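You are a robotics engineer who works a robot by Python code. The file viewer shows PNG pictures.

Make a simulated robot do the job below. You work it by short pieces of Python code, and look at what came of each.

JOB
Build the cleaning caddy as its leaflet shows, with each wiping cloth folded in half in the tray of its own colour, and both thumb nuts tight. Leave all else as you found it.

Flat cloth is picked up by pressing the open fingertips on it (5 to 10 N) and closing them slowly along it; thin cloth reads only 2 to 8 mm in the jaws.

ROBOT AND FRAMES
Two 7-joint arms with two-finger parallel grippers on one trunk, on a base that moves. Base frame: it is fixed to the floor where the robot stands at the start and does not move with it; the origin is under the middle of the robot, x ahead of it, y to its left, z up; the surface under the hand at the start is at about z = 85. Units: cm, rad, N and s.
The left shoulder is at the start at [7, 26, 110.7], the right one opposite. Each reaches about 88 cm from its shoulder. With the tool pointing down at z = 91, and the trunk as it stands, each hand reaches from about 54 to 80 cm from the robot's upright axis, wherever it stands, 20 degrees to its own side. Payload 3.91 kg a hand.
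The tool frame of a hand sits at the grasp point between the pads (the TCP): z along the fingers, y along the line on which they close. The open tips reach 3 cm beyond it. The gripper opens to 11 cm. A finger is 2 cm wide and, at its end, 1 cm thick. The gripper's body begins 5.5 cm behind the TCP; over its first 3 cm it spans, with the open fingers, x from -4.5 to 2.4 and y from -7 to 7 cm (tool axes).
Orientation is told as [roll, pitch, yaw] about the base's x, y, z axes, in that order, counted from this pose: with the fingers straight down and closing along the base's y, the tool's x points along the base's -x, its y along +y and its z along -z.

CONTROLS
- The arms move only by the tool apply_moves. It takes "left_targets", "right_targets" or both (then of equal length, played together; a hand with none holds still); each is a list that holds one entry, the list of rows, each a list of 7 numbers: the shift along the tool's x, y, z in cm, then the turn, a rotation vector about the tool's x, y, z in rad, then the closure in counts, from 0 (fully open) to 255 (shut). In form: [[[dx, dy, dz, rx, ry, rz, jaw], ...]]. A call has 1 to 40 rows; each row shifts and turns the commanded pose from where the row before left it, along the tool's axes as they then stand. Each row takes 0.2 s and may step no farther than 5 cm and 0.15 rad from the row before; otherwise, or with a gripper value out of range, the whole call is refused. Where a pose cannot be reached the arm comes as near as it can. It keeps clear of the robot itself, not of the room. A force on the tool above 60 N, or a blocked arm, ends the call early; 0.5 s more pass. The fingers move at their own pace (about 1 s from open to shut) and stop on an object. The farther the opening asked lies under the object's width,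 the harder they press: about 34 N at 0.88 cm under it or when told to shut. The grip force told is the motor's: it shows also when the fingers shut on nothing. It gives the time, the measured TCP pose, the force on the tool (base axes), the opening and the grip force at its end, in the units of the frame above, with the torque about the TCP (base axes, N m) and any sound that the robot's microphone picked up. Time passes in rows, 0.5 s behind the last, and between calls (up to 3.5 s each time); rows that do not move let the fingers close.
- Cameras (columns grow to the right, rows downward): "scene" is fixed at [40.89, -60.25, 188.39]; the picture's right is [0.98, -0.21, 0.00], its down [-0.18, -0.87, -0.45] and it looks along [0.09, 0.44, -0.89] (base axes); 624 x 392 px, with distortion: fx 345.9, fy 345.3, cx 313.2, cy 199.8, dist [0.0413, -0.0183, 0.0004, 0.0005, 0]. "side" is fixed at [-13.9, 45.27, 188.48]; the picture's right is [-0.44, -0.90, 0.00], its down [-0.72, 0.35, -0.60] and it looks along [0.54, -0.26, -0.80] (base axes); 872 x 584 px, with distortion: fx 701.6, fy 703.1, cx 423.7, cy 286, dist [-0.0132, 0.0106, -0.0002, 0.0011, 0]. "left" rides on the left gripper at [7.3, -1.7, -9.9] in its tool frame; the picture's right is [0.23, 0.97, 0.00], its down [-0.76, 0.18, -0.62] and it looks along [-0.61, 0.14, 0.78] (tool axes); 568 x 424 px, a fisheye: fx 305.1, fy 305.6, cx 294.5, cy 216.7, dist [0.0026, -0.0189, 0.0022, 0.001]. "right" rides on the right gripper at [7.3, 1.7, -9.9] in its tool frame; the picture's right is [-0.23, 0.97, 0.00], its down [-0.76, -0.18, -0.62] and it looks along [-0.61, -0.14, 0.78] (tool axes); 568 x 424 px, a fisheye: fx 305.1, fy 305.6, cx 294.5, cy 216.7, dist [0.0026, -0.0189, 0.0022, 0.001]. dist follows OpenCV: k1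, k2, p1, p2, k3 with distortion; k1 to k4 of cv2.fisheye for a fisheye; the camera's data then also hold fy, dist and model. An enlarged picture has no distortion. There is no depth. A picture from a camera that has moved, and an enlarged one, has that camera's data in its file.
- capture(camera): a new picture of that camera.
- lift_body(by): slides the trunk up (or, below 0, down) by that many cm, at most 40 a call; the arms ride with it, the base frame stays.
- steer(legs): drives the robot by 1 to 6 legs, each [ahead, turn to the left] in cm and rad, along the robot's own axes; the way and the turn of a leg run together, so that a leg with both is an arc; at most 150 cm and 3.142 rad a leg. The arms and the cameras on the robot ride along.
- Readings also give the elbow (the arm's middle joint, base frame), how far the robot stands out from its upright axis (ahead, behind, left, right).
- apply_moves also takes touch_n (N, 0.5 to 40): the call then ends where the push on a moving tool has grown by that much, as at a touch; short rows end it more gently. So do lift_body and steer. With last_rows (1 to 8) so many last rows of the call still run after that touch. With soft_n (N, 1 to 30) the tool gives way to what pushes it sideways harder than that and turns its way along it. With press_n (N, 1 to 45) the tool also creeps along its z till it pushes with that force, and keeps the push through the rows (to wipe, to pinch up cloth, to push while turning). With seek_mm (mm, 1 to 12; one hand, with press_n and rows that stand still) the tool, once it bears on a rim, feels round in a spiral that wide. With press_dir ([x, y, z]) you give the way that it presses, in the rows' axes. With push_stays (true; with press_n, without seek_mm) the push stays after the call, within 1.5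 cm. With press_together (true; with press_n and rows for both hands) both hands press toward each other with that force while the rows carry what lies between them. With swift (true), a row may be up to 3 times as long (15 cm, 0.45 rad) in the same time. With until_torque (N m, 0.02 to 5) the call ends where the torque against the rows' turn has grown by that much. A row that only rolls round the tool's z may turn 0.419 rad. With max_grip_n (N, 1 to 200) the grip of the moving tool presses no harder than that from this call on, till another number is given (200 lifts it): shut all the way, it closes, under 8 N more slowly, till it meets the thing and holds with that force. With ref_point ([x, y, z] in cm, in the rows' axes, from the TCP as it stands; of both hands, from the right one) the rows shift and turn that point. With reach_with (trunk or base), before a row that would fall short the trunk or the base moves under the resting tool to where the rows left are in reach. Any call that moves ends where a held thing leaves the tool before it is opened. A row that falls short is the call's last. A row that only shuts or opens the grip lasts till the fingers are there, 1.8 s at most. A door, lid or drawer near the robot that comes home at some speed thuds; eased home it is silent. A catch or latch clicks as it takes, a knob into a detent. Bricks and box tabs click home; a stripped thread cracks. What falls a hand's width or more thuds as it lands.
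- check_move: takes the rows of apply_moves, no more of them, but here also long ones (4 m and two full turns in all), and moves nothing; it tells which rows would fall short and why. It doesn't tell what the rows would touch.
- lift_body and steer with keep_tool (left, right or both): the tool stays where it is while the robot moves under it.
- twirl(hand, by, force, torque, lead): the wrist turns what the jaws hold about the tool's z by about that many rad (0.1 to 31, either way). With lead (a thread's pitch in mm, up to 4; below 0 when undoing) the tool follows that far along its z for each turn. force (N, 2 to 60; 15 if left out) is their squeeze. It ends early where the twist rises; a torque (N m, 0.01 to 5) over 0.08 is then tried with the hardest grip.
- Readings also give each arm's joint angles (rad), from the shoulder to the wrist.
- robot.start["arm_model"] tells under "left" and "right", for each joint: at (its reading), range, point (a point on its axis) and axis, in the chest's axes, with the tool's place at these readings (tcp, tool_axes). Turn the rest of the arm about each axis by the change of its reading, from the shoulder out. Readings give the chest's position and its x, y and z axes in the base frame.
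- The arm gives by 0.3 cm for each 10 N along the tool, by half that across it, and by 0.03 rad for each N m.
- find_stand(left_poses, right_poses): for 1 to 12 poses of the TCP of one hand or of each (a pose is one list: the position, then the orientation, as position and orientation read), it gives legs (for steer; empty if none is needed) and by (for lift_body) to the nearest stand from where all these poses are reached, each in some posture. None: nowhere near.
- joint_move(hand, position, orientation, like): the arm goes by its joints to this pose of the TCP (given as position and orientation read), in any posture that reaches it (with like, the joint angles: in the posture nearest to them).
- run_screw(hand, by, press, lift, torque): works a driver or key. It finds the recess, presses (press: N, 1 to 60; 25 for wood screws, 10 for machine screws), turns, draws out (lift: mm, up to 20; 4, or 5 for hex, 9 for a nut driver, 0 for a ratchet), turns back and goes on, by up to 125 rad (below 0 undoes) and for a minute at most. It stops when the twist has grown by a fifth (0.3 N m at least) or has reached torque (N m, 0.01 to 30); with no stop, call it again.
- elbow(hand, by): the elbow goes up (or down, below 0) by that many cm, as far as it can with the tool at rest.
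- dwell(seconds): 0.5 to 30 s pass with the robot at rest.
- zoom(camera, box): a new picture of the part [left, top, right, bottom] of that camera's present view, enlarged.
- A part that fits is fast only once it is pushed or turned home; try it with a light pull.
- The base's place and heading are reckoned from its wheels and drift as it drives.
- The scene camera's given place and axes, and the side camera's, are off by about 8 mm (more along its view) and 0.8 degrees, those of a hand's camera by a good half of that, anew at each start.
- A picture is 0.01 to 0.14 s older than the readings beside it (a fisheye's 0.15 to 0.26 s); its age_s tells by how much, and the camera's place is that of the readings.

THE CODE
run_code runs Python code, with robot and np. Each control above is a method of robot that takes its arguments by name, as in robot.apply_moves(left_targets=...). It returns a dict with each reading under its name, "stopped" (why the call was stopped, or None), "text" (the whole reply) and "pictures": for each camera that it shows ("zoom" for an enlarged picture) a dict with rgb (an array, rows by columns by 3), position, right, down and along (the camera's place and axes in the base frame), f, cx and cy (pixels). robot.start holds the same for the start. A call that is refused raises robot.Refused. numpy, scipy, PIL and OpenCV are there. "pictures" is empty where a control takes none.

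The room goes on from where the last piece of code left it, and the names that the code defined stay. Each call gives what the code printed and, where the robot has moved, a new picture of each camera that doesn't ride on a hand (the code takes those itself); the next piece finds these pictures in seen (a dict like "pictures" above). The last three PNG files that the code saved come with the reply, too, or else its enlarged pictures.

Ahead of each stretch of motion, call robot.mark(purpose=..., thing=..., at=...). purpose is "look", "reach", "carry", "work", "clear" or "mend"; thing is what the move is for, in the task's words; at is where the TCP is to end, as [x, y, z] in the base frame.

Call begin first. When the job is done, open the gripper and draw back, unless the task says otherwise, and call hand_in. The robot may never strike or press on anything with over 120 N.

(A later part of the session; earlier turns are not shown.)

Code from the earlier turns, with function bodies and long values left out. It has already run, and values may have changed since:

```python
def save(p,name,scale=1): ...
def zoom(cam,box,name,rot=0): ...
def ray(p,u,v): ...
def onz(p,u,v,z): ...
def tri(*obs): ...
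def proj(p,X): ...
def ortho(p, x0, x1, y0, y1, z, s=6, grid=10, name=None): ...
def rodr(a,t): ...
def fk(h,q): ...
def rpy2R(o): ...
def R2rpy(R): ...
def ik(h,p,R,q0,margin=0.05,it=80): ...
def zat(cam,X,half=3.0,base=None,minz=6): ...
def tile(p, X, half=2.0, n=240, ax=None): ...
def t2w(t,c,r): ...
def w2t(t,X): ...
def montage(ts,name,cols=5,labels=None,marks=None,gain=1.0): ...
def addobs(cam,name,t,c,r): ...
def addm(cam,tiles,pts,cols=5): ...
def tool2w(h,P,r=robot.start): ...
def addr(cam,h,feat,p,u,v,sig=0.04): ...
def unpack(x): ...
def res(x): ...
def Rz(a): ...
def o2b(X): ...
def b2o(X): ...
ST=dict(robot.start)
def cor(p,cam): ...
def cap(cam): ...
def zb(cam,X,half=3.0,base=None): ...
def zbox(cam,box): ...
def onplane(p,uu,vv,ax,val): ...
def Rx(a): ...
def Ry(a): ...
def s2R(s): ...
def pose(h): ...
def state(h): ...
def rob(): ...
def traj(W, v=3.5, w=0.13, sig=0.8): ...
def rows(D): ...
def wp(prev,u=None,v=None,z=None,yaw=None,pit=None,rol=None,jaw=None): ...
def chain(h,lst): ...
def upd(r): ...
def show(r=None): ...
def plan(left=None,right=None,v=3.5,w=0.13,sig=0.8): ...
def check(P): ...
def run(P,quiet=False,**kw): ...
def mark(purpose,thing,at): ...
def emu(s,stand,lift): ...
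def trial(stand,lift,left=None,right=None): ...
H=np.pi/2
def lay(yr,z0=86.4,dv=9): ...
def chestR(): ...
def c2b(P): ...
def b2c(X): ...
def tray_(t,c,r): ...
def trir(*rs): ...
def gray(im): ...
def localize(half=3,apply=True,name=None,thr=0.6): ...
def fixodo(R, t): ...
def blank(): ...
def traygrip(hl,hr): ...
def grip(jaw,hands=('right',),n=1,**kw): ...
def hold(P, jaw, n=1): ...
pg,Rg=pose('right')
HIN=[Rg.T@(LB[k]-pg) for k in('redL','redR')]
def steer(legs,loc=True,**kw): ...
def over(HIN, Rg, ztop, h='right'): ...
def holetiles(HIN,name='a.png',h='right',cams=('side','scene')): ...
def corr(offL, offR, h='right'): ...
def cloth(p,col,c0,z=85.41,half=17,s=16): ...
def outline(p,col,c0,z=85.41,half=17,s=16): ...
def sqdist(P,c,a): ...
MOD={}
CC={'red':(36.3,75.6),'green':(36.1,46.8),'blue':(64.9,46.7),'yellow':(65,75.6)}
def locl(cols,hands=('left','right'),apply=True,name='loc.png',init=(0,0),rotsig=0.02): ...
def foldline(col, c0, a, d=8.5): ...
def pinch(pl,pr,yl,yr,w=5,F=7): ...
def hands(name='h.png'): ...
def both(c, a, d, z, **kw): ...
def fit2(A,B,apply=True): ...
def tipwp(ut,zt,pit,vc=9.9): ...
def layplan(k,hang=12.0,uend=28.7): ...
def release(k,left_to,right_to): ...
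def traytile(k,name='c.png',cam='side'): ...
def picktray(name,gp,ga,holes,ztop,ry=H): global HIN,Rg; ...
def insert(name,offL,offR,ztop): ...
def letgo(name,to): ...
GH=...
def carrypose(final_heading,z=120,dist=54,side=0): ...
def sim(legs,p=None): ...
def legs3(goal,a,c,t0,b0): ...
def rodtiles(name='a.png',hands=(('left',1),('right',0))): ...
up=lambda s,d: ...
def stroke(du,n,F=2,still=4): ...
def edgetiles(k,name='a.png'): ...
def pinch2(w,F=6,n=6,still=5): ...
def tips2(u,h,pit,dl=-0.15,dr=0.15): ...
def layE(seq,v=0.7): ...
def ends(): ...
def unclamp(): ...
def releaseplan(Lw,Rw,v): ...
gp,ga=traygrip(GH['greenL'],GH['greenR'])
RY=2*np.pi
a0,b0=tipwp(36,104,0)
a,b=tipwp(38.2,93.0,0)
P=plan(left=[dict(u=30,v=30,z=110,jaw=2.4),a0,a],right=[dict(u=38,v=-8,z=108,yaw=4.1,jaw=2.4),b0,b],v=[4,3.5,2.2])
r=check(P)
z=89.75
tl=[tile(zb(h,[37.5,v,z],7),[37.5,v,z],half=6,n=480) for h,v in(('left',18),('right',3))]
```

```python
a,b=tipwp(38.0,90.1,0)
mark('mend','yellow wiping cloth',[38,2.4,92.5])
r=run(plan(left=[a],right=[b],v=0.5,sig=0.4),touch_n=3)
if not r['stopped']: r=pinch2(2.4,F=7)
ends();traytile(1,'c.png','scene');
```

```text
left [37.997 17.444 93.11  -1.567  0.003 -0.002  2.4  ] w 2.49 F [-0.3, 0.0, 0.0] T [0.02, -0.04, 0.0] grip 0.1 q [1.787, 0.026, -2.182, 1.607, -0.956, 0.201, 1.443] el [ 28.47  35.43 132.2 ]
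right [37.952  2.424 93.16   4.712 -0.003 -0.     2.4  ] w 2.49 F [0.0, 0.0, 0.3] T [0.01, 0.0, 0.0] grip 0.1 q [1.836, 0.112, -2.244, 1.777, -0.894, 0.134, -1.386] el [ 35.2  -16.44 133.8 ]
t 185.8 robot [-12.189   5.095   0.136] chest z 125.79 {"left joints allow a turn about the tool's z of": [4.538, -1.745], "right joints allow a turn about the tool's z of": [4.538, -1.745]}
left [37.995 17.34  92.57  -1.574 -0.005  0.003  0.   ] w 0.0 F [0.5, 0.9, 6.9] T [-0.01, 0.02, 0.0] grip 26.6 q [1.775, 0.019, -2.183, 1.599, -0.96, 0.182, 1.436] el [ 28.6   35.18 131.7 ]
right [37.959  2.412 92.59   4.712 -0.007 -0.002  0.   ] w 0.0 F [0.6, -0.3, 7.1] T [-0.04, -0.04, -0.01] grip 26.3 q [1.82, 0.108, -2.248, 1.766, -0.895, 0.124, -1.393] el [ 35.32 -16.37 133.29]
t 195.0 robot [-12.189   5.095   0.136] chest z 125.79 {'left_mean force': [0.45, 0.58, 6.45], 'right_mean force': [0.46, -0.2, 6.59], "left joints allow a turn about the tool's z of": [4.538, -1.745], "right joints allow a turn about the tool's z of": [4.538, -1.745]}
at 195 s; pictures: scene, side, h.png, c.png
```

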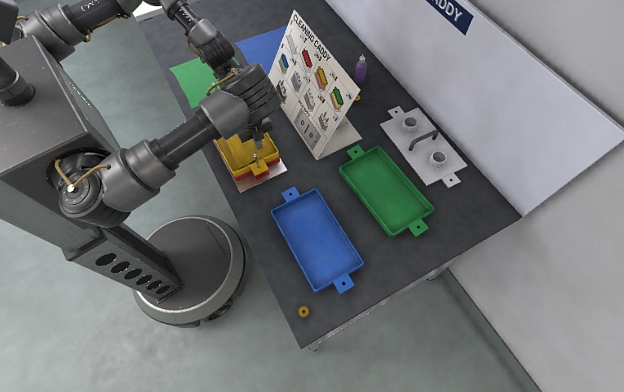

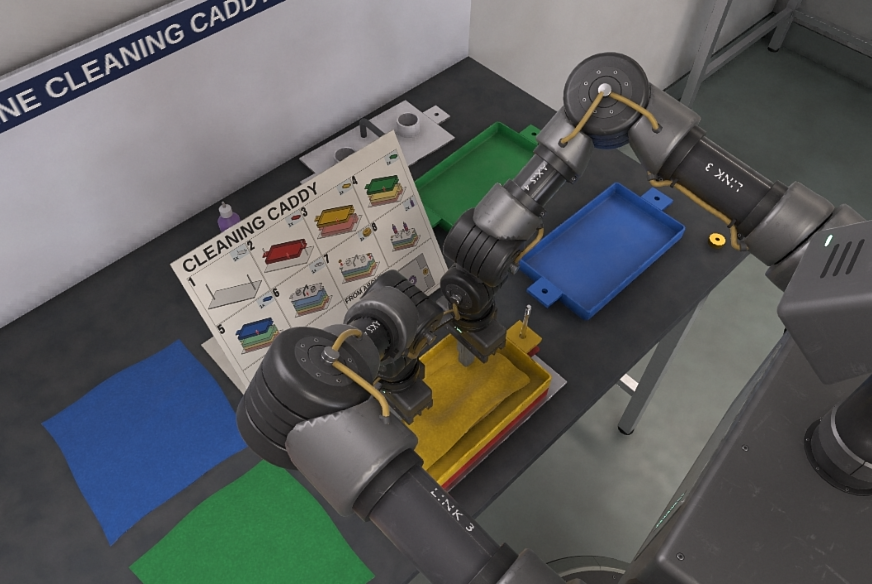

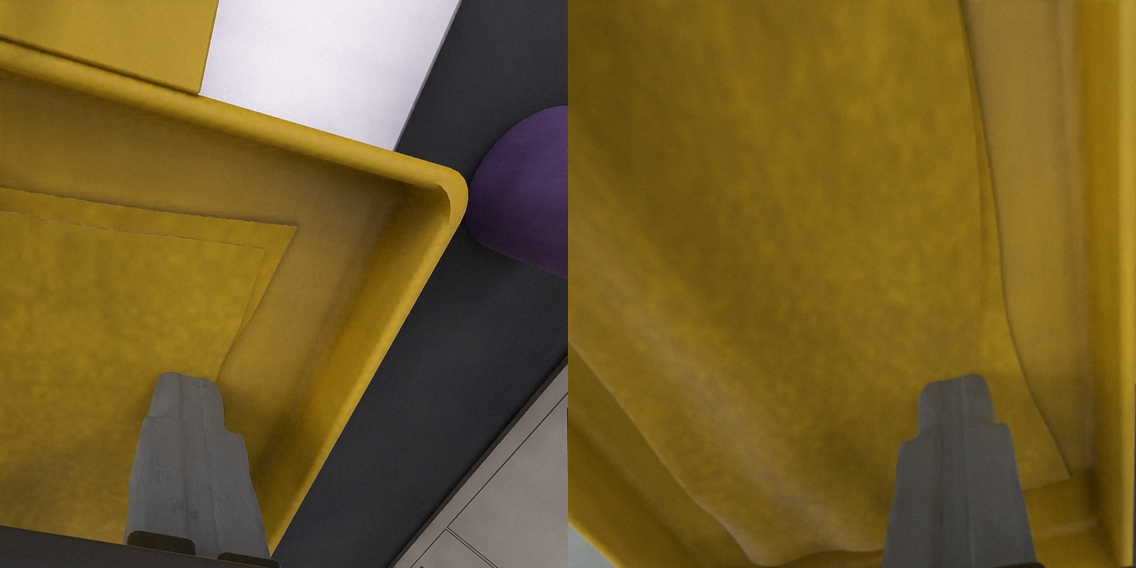

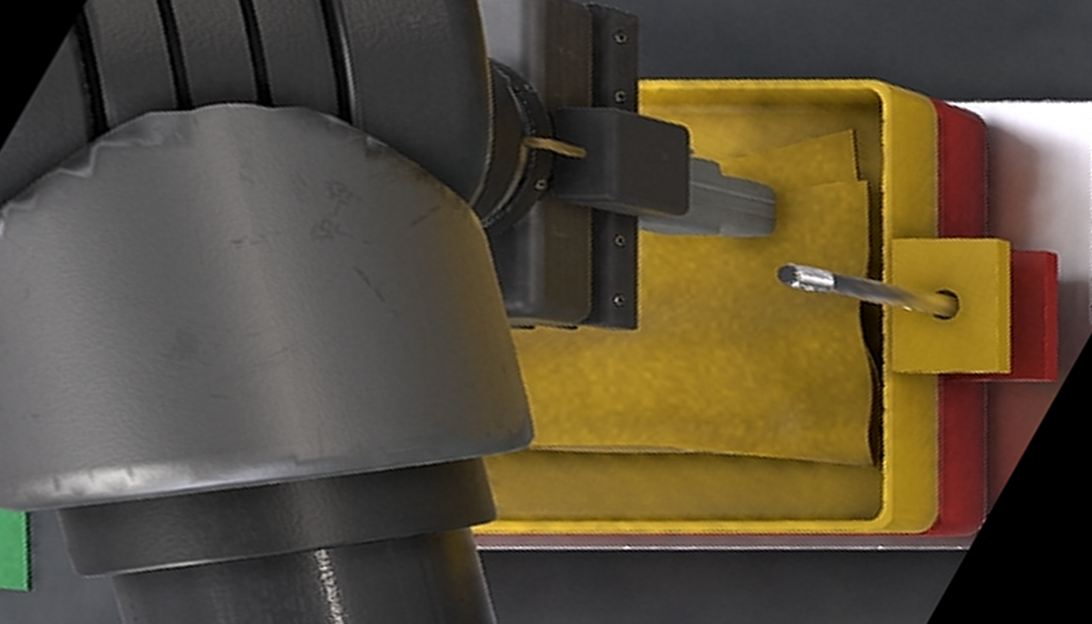

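```python
P=plan(left=[dict(z=101,jaw=3)],right=[dict(z=101,jaw=3)],v=2.5)
for h in P: P[h][:3,6]=0
mark('mend','yellow wiping cloth',P['right'][-1]);run(P)
z=89.75;tl=[tile(zb(h,[34,v,z],10),[34,v,z],half=9,n=560) for h,v in(('left',17),('right',4))];montage(tl,'a.png',cols=2)
save(zb('scene',[34,-2,90],5),'b.png',1.5);traytile(1,'c.png','side');
```

```text
left [ 37.969  17.422 100.73   -1.569  -0.002  -0.004   3.   ] w 3.11 F [0.1, 0.1, 0.2] T [-0.02, 0.0, 0.0] grip 0.0 q [1.936, 0.058, -2.11, 1.677, -1.018, 0.307, 1.475] el [ 26.97  36.32 137.7 ]
right [ 37.979   2.342 100.76    4.712  -0.004  -0.002   3.   ] w 3.08 F [0.1, 0.1, 0.0] T [-0.02, 0.02, -0.01] grip 0.1 q [1.983, 0.152, -2.162, 1.841, -0.967, 0.257, -1.361] el [ 33.64 -18.04 139.2 ]
t 196.9 robot [-12.189   5.095   0.136] chest z 125.69 {"left joints allow a turn about the tool's z of": [4.712, -1.571], "right joints allow a turn about the tool's z of": [4.363, -1.745]}
at 197 s; pictures: scene, side, a.png, b.png, c.png
```

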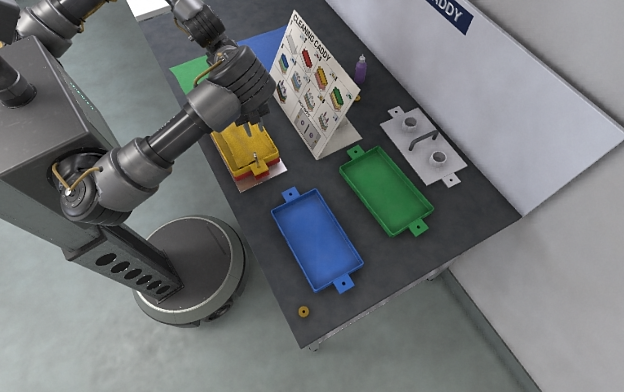

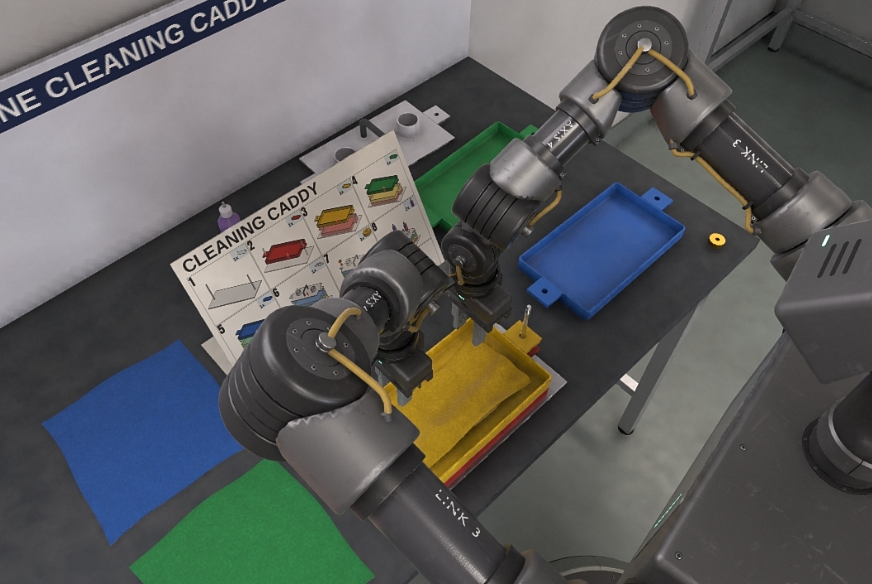

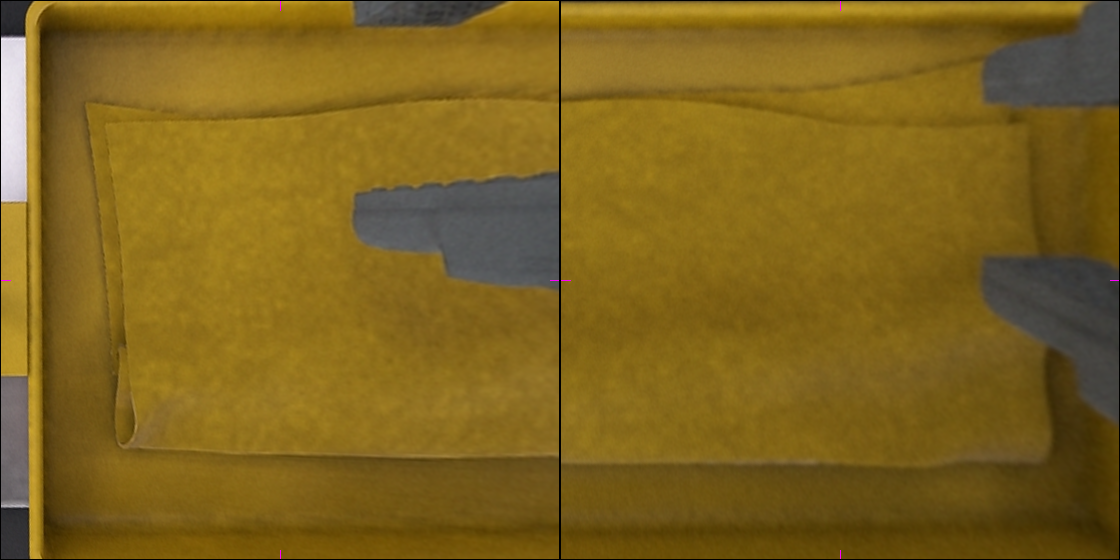

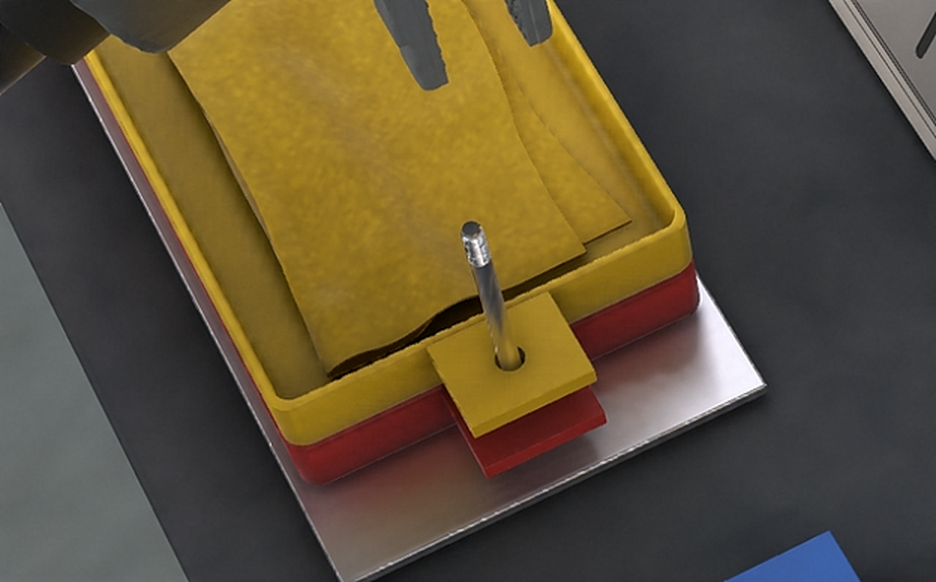

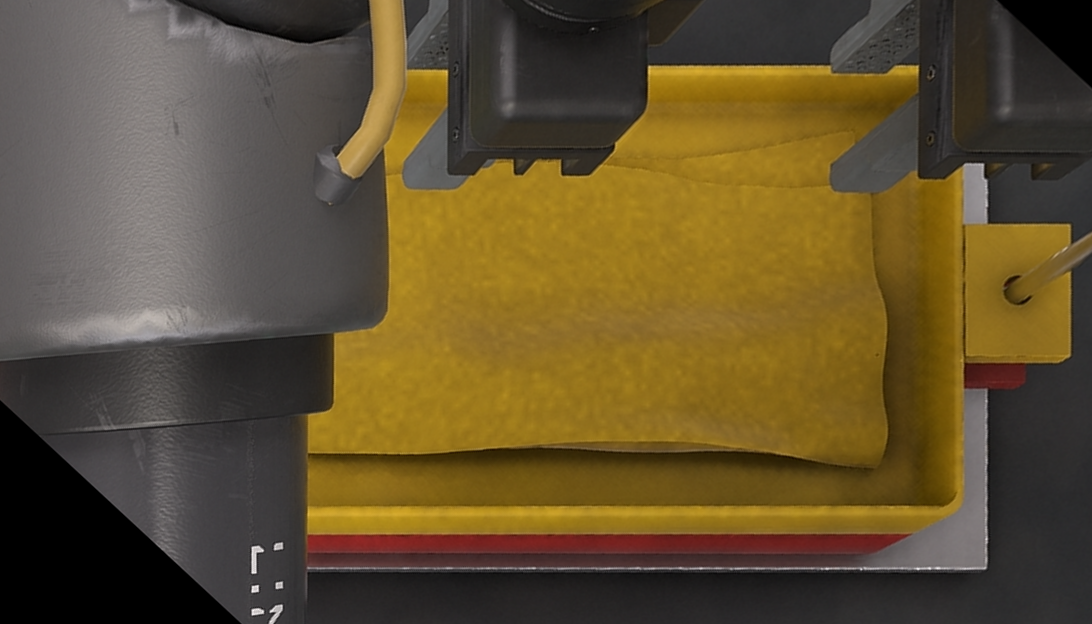

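```python
P=plan(left=[dict(u=36,v=19,z=108),dict(u=28,v=36,z=112,jaw=5),dict(u=21,v=52,z=114,yaw=-H,pit=0,rol=0)],
       right=[dict(v=0,z=108),dict(u=54,v=-30,z=103,yaw=3*H+ga,pit=0,rol=0,jaw=3),dict(u=gp[0],v=gp[1],z=93)],v=[3,4,3]);r=check(P)
if 'every row' in r['text']:
    mark('reach','green tray',[*gp,89]);run(P)
traytile(1,'c.png','side')
X=np.r_[gp,88.24];montage([tile(zb('right',X,5),X,half=4,n=400),tile(zb('side',[*gp,90],5),[*gp,90],half=4,n=400)],'a.png',cols=2)
```

```text
20 rows: every row is in reach
left [ 21.07   52.013 114.03   -1.569  -0.     -0.002   5.   ] w 4.82 F [-0.2, 0.3, 0.3] T [-0.03, -0.04, 0.0] grip 0.1 q [2.519, 1.047, -2.288, 2.196, -1.44, 0.429, 0.88] el [  0.75  65.1  141.5 ]
right [ 59.257 -32.401  92.88    4.77    0.003  -0.002   3.   ] w 3.08 F [-0.1, 0.3, -0.1] T [-0.06, -0.01, 0.0] grip 0.0 q [1.632, 0.452, -2.41, 0.661, -1.044, 0.649, -2.698] el [ 34.94 -29.47 125.5 ]
t 201.4 robot [-12.189   5.095   0.136] chest z 125.72 {"left joints allow a turn about the tool's z of": [3.84, -2.094], "right joints allow a turn about the tool's z of": [5.934, -0.349]}
at 201 s; pictures: scene, side, c.png, a.png
```

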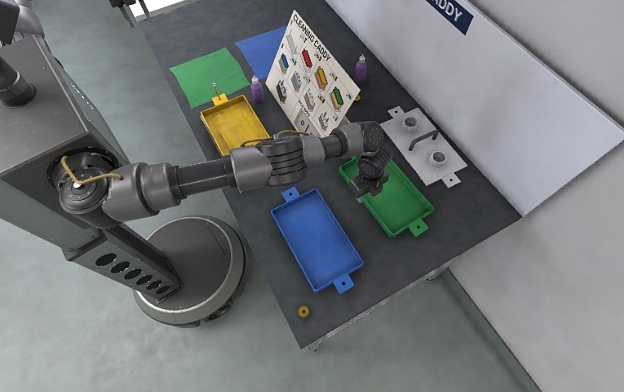

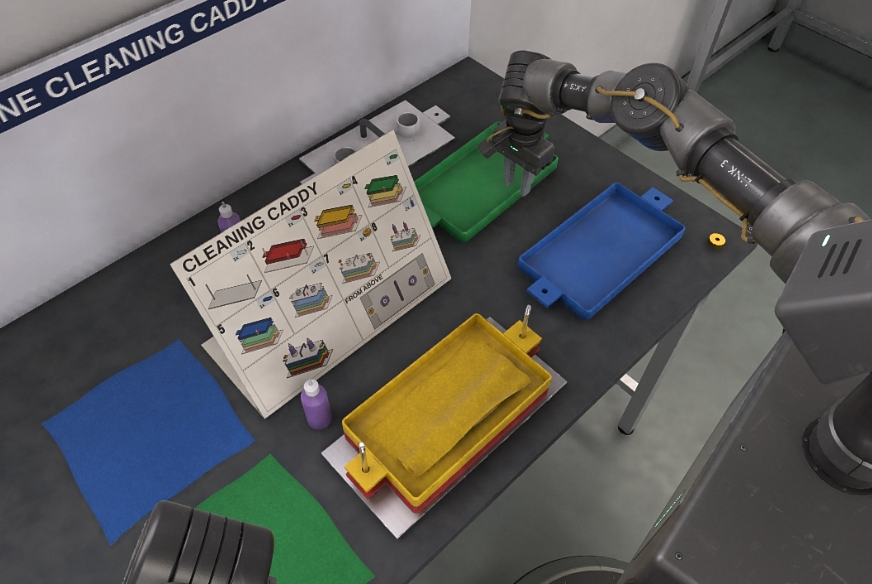

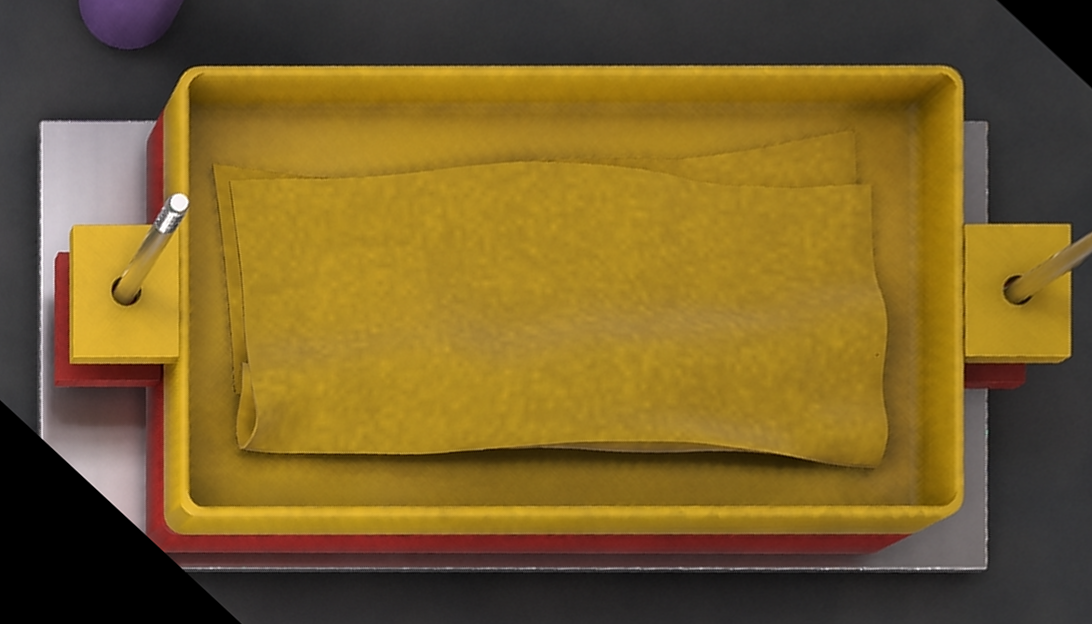

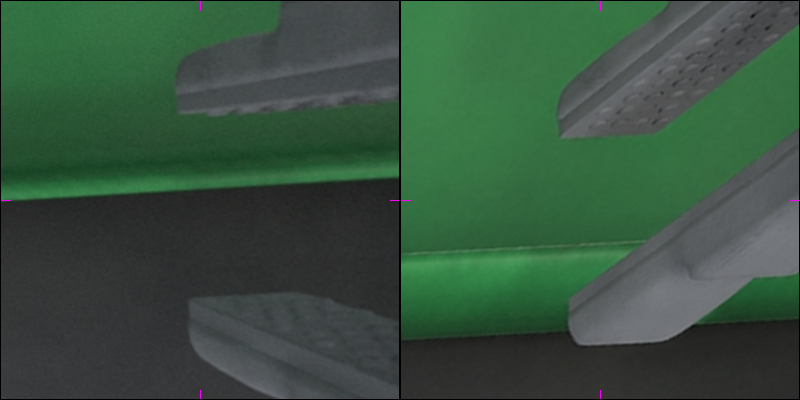

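```python
off=np.array([0.3,0,0])
if picktray('green tray',gp+off[:2],ga,[GH['greenL']+off,GH['greenR']+off],88.24,ry=3*H):
    tg=over(HIN,Rg,101.9)
    P=plan(right=[dict(z=92),dict(u=53,v=-32.5,z=101),dict(u=40,v=-26,z=107),{**tg,'z':107},tg],v=[1.5,3,3.5,3.5,1.5]);r=check(P)
    if 'every row' in r['text']:
        mark('carry','green tray',[tg['u'],tg['v'],tg['z']]);run(P);ts=holetiles(HIN)
```

```text
left [ 21.099  52.004 114.01   -1.569   0.      0.      5.   ] w 4.82 F [0.0, 0.2, 0.2] T [-0.02, -0.01, -0.01] grip 0.1 q [2.519, 1.045, -2.288, 2.196, -1.438, 0.429, 0.881] el [  0.75  65.1  141.6 ]
right [ 59.536 -32.479  89.1     4.772  -0.002   0.005   0.   ] w 0.36 F [0.0, 0.2, 0.2] T [-0.01, 0.01, 0.05] grip 34.6 q [1.538, 0.417, -2.443, 0.559, -0.962, 0.7, -2.681] el [ 34.99 -28.34 122.2 ]
t 203.4 robot [-12.189   5.095   0.136] chest z 125.72 {"right joints allow a turn about the tool's z of": [5.76, -0.349]}
[array([16.67,  8.29,  0.95]), array([-16.83,   8.11,   0.79])]
27 rows: every row is in reach
left [ 21.047  52.041 113.99   -1.569   0.      0.      5.   ] w 4.82 F [0.0, 0.2, 0.1] T [-0.02, -0.01, 0.0] grip 0.1 q [2.52, 1.047, -2.288, 2.197, -1.44, 0.429, 0.881] el [  0.75  65.1  141.5 ]
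right [ 25.996  10.173 102.67    4.714   0.      0.002   0.   ] w 0.36 F [0.1, 0.1, -3.1] T [-0.1, 0.26, 0.0] grip 34.5 q [1.936, -0.031, -1.868, 2.033, -1.134, 0.192, -0.955] el [ 32.9  -10.78 138.3 ]
t 209.3 robot [-12.189   5.095   0.136] chest z 125.68 {"right joints allow a turn about the tool's z of": [4.014, -2.094]}
holes by arm [array([ 34.26,  26.86, 101.75]), array([ 34.14,  -6.64, 101.85])] off rods [array([0.29, 0.21, 1.25]), array([0.16, 0.21, 1.35])]
at 209 s; pictures: scene, side, a.png
```

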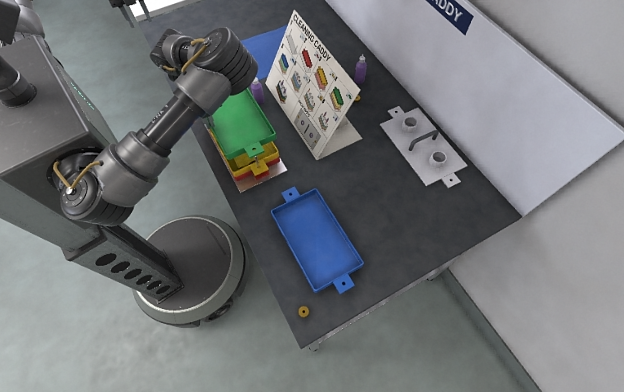

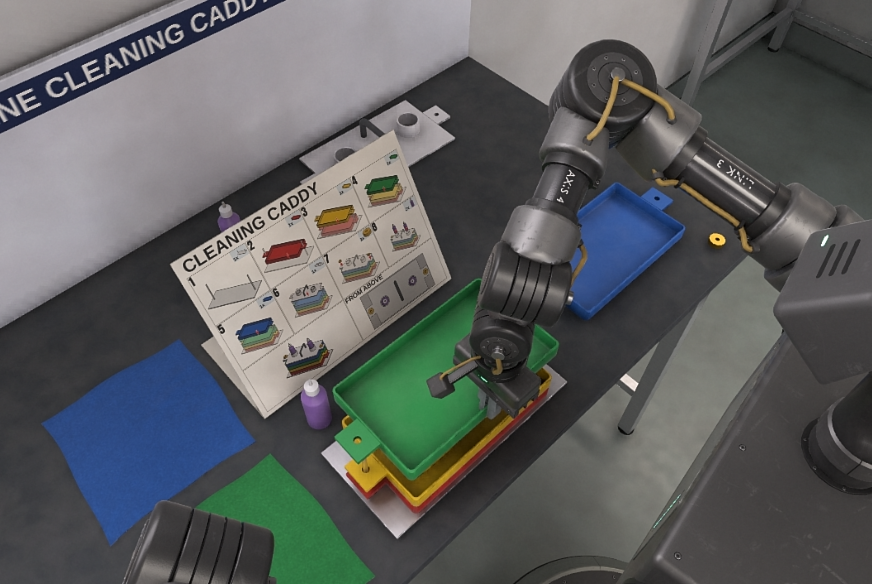

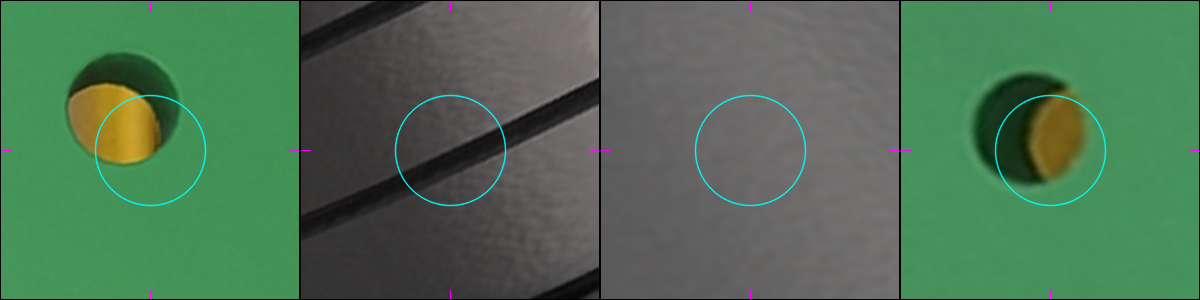

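```python
ok=insert('green tray',[0.41,0.25],[0.22,0.22],95.12);print(ok);ts=holetiles(HIN)
```

```text
left [ 21.047  52.041 113.99   -1.569   0.      0.      5.   ] w 4.82 F [0.1, 0.2, 0.0] T [-0.03, 0.01, -0.01] grip 0.2 q [2.52, 1.047, -2.288, 2.197, -1.44, 0.429, 0.881] el [  0.75  65.1  141.5 ]
right [ 25.728   9.923 101.14    4.714   0.      0.002   0.   ] w 0.36 F [0.2, 0.1, -3.0] T [-0.11, 0.26, 0.0] grip 33.9 q [1.904, -0.035, -1.887, 2.042, -1.129, 0.152, -0.949] el [ 33.28 -10.59 137.1 ]
t 210.8 robot [-12.189   5.095   0.136] chest z 125.69 {"right joints allow a turn about the tool's z of": [4.014, -2.094]}
STOPPED: stopped in row 7 (right hand): the force on the tool changed by as much as was asked; the commanded pose now lies on the row's line, as far along as the tool got
left [ 21.038  52.044 113.98   -1.569   0.      0.      5.   ] w 4.82 F [0.0, 0.3, 0.2] T [-0.03, -0.01, -0.01] grip 0.0 q [2.52, 1.047, -2.288, 2.197, -1.44, 0.429, 0.881] el [  0.75  65.1  141.5 ]
right [25.74   9.929 95.97   4.714 -0.003  0.005  0.   ] w 0.36 F [0.1, 0.2, -2.6] T [0.05, 0.15, 0.01] grip 34.1 q [1.794, -0.061, -1.963, 2.004, -1.11, 0.033, -0.979] el [ 34.12  -9.59 132.9 ]
t 214.0 robot [-12.189   5.095   0.136] chest z 125.68 {"right joints allow a turn about the tool's z of": [4.014, -2.094], 'stopped in row 7 (right hand)': "the force on the tool changed by as much as was asked; the commanded pose now lies on the row's line, as far along as the tool got"}
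expected z 95.99191046463588
True
holes by arm [array([34.01, 26.62, 95.12]), array([33.88, -6.88, 95.12])] off rods [array([ 0.04, -0.03, -5.37]), array([-0.09, -0.03, -5.37])]
at 214 s; pictures: scene, side, a.png
```

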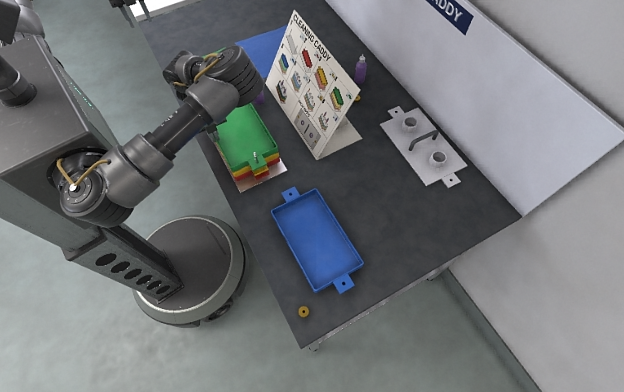

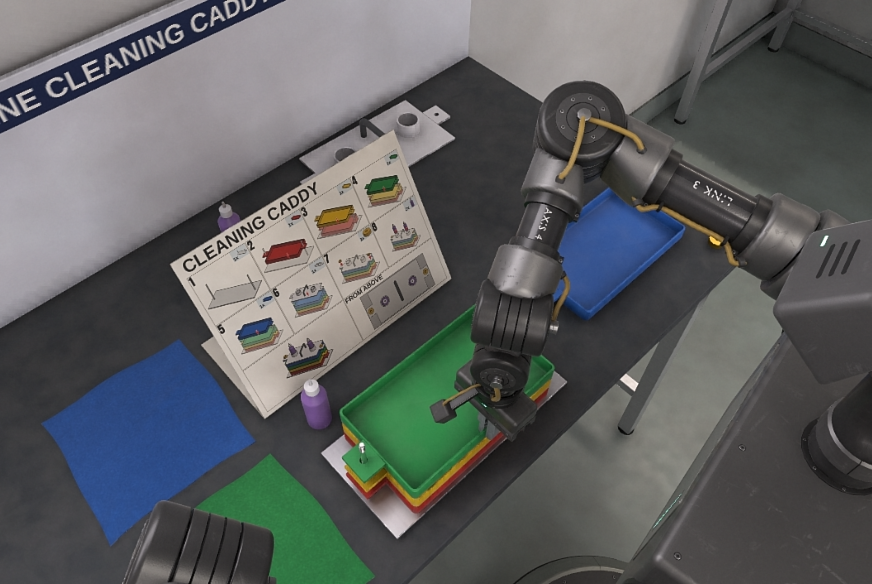

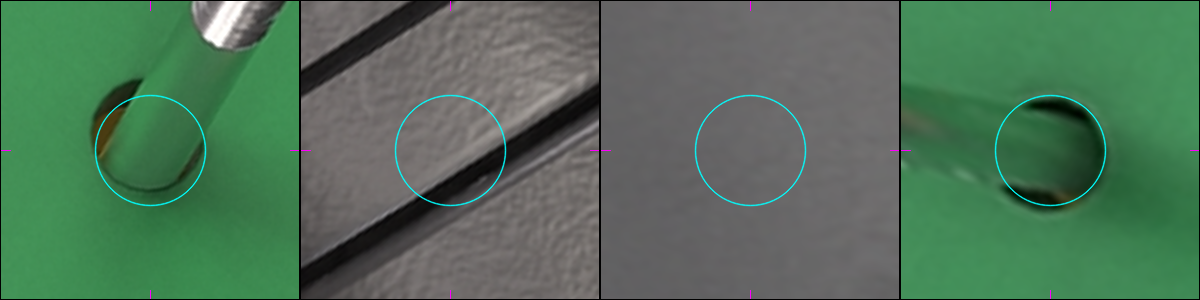

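```python
r=letgo('green tray',dict(u=30,v=11,z=110,jaw=5))
mark('reach','green wiping cloth',[36,38,88.4])
r=steer([[6,0.5]],loc=False);localize(name='loc.png',apply=False);hands()
locl(['green','blue'],hands=('left',),apply=False,name='a.png')
```

```text
left [ 21.028  52.047 113.99   -1.569   0.      0.      5.   ] w 4.82 F [-0.1, 0.4, 0.3] T [-0.05, -0.02, -0.01] grip 0.1 q [2.52, 1.047, -2.288, 2.197, -1.44, 0.429, 0.881] el [  0.75  65.1  141.5 ]
right [ 29.987  11.047 110.      4.714   0.      0.      5.   ] w 5.04 F [0.0, 0.0, -0.3] T [-0.01, 0.01, 0.0] grip 0.2 q [2.053, 0.009, -1.798, 1.881, -1.206, 0.391, -1.119] el [ 31.44 -12.41 142.6 ]
t 216.7 robot [-12.189   5.095   0.136] chest z 125.69 {"right joints allow a turn about the tool's z of": [4.014, -1.92]}
left [ -0.35   64.622 113.97   -1.059  -0.001  -0.002   5.   ] w 4.82 F [-0.4, -0.2, 0.2] T [0.04, -0.06, 0.0] grip 0.0 q [2.519, 1.047, -2.285, 2.197, -1.44, 0.429, 0.883] el [-24.44  66.07 141.51]
right [ 27.497  33.187 109.94    5.224   0.      0.      5.   ] w 5.04 F [-0.3, 0.0, 0.0] T [-0.01, -0.04, 0.0] grip 0.1 q [2.051, 0.01, -1.799, 1.881, -1.208, 0.389, -1.121] el [ 40.24  13.33 142.6 ]
t 218.9 robot [-6.461  7.474  0.643] chest z 125.69 {}
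['side2 0.81', 'scene2 0.80']
too few [[ 0.07 18.57]
 [ 0.07 18.57]] [[ 0.15 18.47]
 [ 0.19 18.29]]
shift [ 0.83 -0.92] at [40.11 52.63] turn -0.0061 inliers 441 of 969 med 0.259
at 219 s; pictures: scene, side, loc.png, h.png, a.png
```

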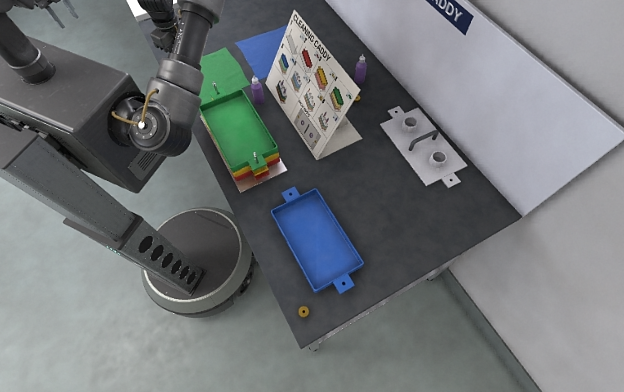

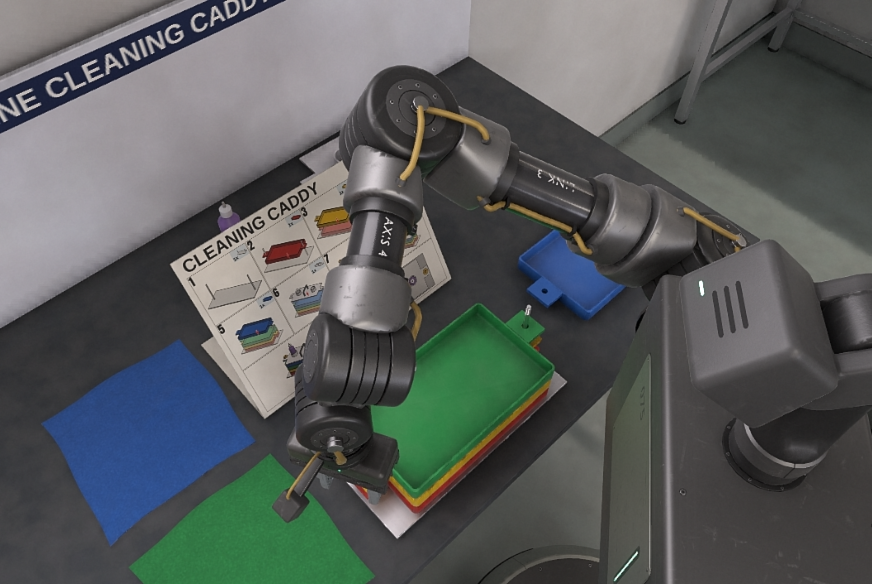

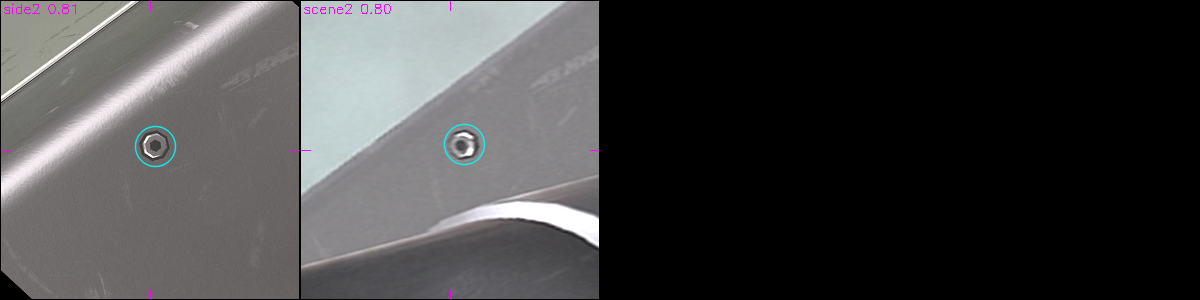

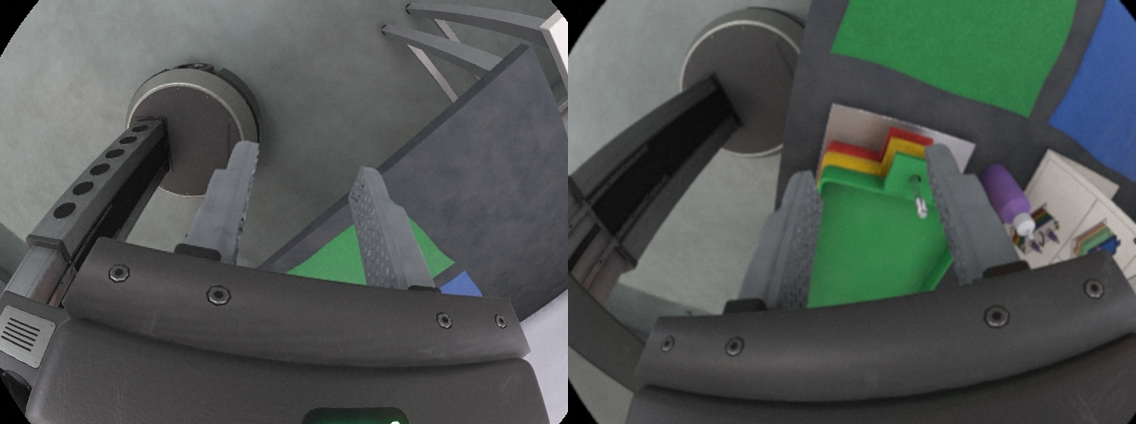

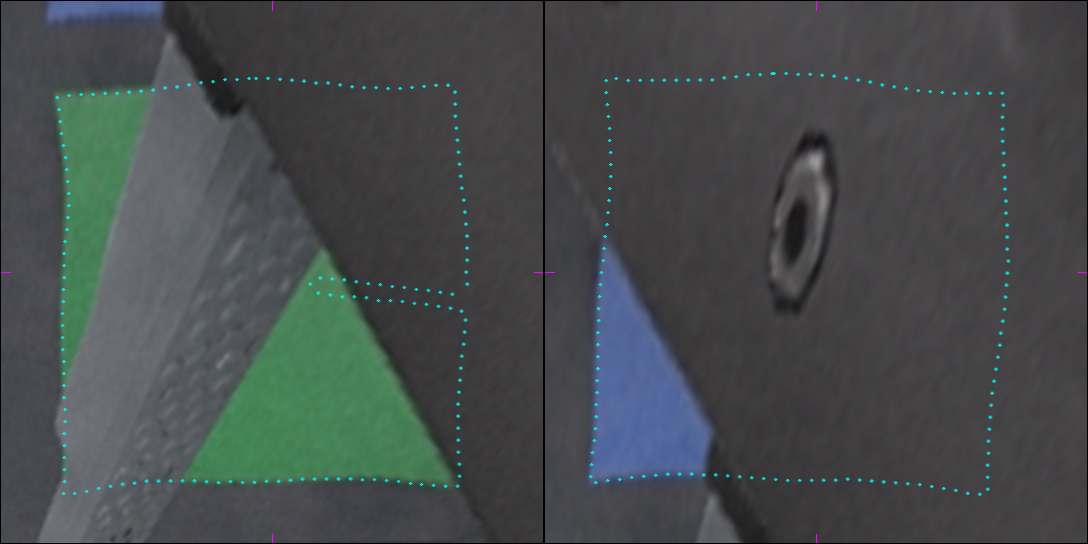

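```python
MOD['green']=MOD['green'][sqdist(MOD['green'],np.array([36.1,46.7]),0.009)<0.8]
locl(['green','blue'],hands=('right',),name='a.png',init=(0.5,-0.5))
def armpts(h,q=None,stand=None,cz=None):
    q=ST[h+'_joint angles'] if q is None else q;t,R,Pj,A=fk(h,q)
    if stand is None: return np.array([c2b(p) for p in list(Pj)+[t]])
    return np.array([Rz(stand[2])@p+[stand[0],stand[1],cz] for p in list(Pj)+[t]])
pl=np.array([35.8,55.1]);pr=np.array([36.05,38.1]);fa=np.arctan2(*(pr-pl)[::-1])
P=plan(left=[dict(u=pl[0]-4,v=pl[1]+2,z=102,yaw=fa,pit=0,rol=0,jaw=6),dict(u=pl[0],v=pl[1],z=93)],right=[dict(u=pr[0]-1,v=pr[1]+0.5,z=104,yaw=RY+fa,pit=0,rol=0,jaw=6),dict(u=pr[0],v=pr[1],z=93)],v=[4,2.5])
r=check(P)
if 'every row' in r['text']:
    mark('reach','green wiping cloth',[*pr,88.4]);run(P);locl(['green'],apply=False);print(armpts('right'))
```

```text
shift [ 0.6  -1.02] at [48.16 39.28] turn -0.0104 inliers 704 of 736 med 0.063
16 rows: every row is in reach
left [35.824 55.041 92.98  -1.559  0.002  0.002  6.   ] w 5.91 F [-0.2, 0.1, 0.3] T [-0.01, -0.02, 0.0] grip 0.1 q [1.714, 0.101, -2.215, 1.169, -1.031, 0.367, 0.503] el [ 13.61  55.58 129.3 ]
right [36.088 38.048 93.04   4.731  0.003 -0.     6.   ] w 6.05 F [0.1, 0.2, 0.0] T [-0.03, 0.01, 0.0] grip 0.0 q [1.696, -0.075, -2.039, 1.405, -1.117, 0.204, -1.031] el [ 41.59  16.79 129.  ]
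t 222.6 robot [-6.19   7.023  0.632] chest z 125.68 {"left joints allow a turn about the tool's z of": [3.665, -2.793], "right joints allow a turn about the tool's z of": [4.189, -2.269]}
shift [-0.28 -0.08] at [35.61 46.59] turn -0.0020 inliers 773 of 1377 med 0.087
[[ 10.46  -3.96 125.69]
 [ 14.74  -9.79 125.69]
 [ 23.29  -2.46 127.11]
 [ 41.59  16.85 128.99]
 [ 34.82  37.21 119.64]
 [ 36.12  38.03 112.03]
 [ 36.1   38.02 106.53]
 [ 36.04  37.99  93.03]]
at 223 s; pictures: scene, side, a.png, loc.png
```

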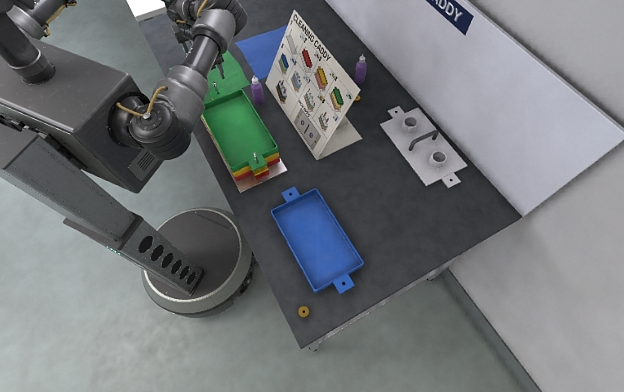

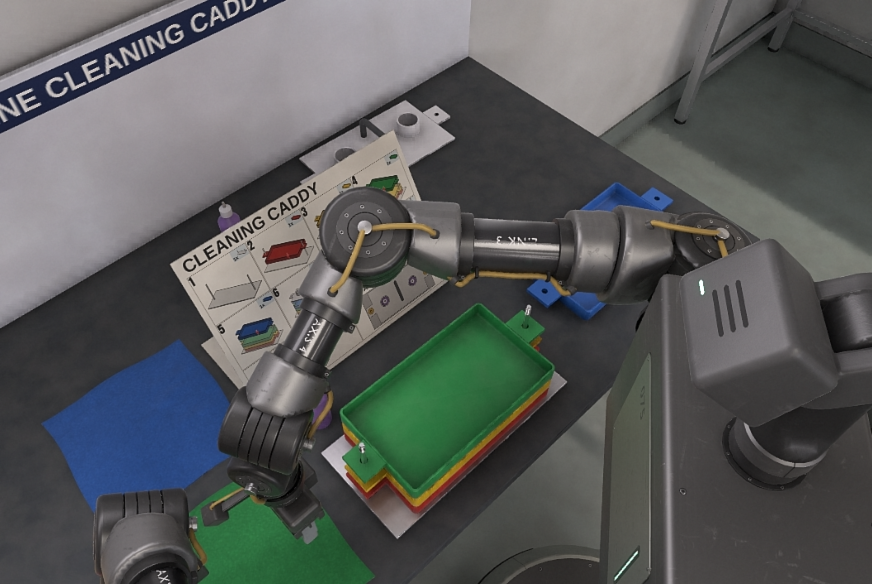

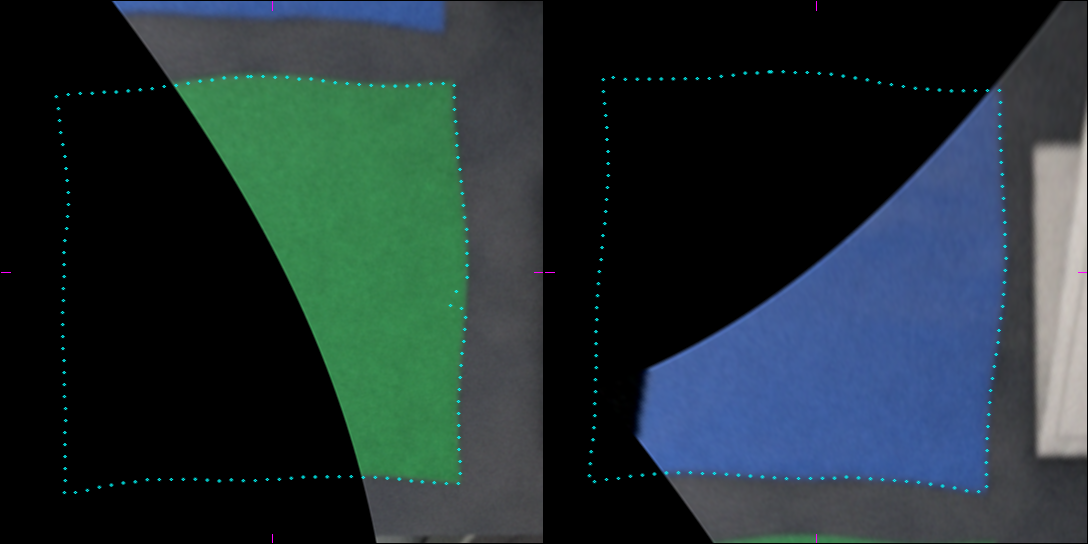

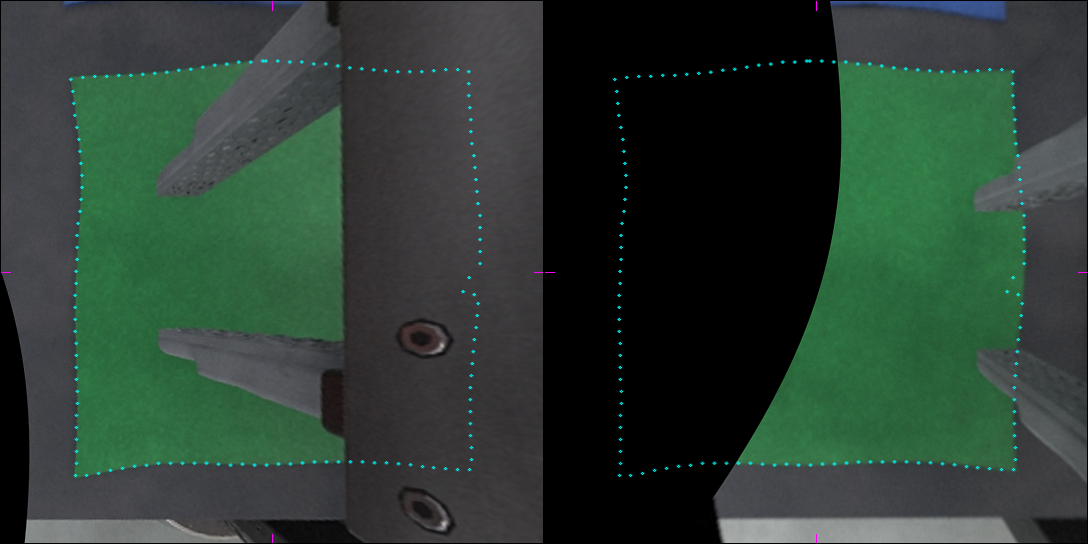

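```python
fixodo(np.eye(3),np.array([-0.28,-0.08,0]))
P=plan(left=[dict(u=pl[0],v=pl[1],z=88.7,yaw=fa,pit=0,rol=0)],right=[dict(u=pr[0],v=pr[1],z=88.7,yaw=RY+fa,pit=0,rol=0)],v=2)
r=run(P)
if not r['stopped']: r=pinch2(6,F=8,n=9,still=4)
def halves(c0,name='a.png'):
    tl=[tile(cap(h),[*c0,85.41],half=17,n=544) for h in('left','right')]
    for t,h in zip(tl,('left','right')):
        p,R=pose(h);t['marks']=[w2t(t,p+3*R[:,2])]
    montage(tl,name,cols=2);return tl
tl=halves(CC['green']);ends()
```

```text
left [35.777 55.063 88.69  -1.559  0.002  0.002  6.   ] w 5.91 F [0.0, 0.0, 0.4] T [0.01, 0.0, 0.01] grip 0.1 q [1.609, 0.084, -2.189, 1.07, -1.035, 0.314, 0.44] el [ 13.93  55.09 125.4 ]
right [36.064 38.073 88.65   4.722  0.     0.007  6.   ] w 6.05 F [0.2, 0.1, 0.1] T [-0.02, 0.03, 0.0] grip 0.0 q [1.611, -0.093, -2.084, 1.339, -1.068, 0.15, -1.059] el [ 41.06  17.22 125.8 ]
t 224.3 robot [-6.47   6.943  0.632] chest z 125.78 {"left joints allow a turn about the tool's z of": [3.665, -2.793], "right joints allow a turn about the tool's z of": [4.189, -2.269]}
STOPPED: stopped in row 11 (left hand): the held thing left the tool; the commanded pose is now the measured one
left [35.84  55.032 88.17  -1.559  0.     0.     0.   ] w 1.23 F [-1.3, -0.8, 2.1] T [0.0, 0.03, 0.0] grip 0.0 q [1.597, 0.079, -2.19, 1.051, -1.03, 0.314, 0.431] el [ 14.06  54.84 124.9 ]
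right [35.94  38.114 88.22   4.72  -0.003  0.003  0.   ] w 1.26 F [-0.2, -1.1, 2.1] T [-0.07, 0.0, 0.0] grip 0.4 q [1.602, -0.099, -2.089, 1.323, -1.068, 0.15, -1.061] el [ 40.81  17.41 125.4 ]
t 227.3 robot [-6.473  6.934  0.632] chest z 125.76 {'left_mean force': [-0.69, 0.39, 6.11], 'right_mean force': [-0.35, 0.41, 6.35], "left joints allow a turn about the tool's z of": [3.665, -2.793], "right joints allow a turn about the tool's z of": [4.189, -2.269], 'stopped in row 11 (left hand)': 'the held thing left the tool; the commanded pose is now the measured one'}
at 227 s; pictures: scene, side, a.png, h.png
```

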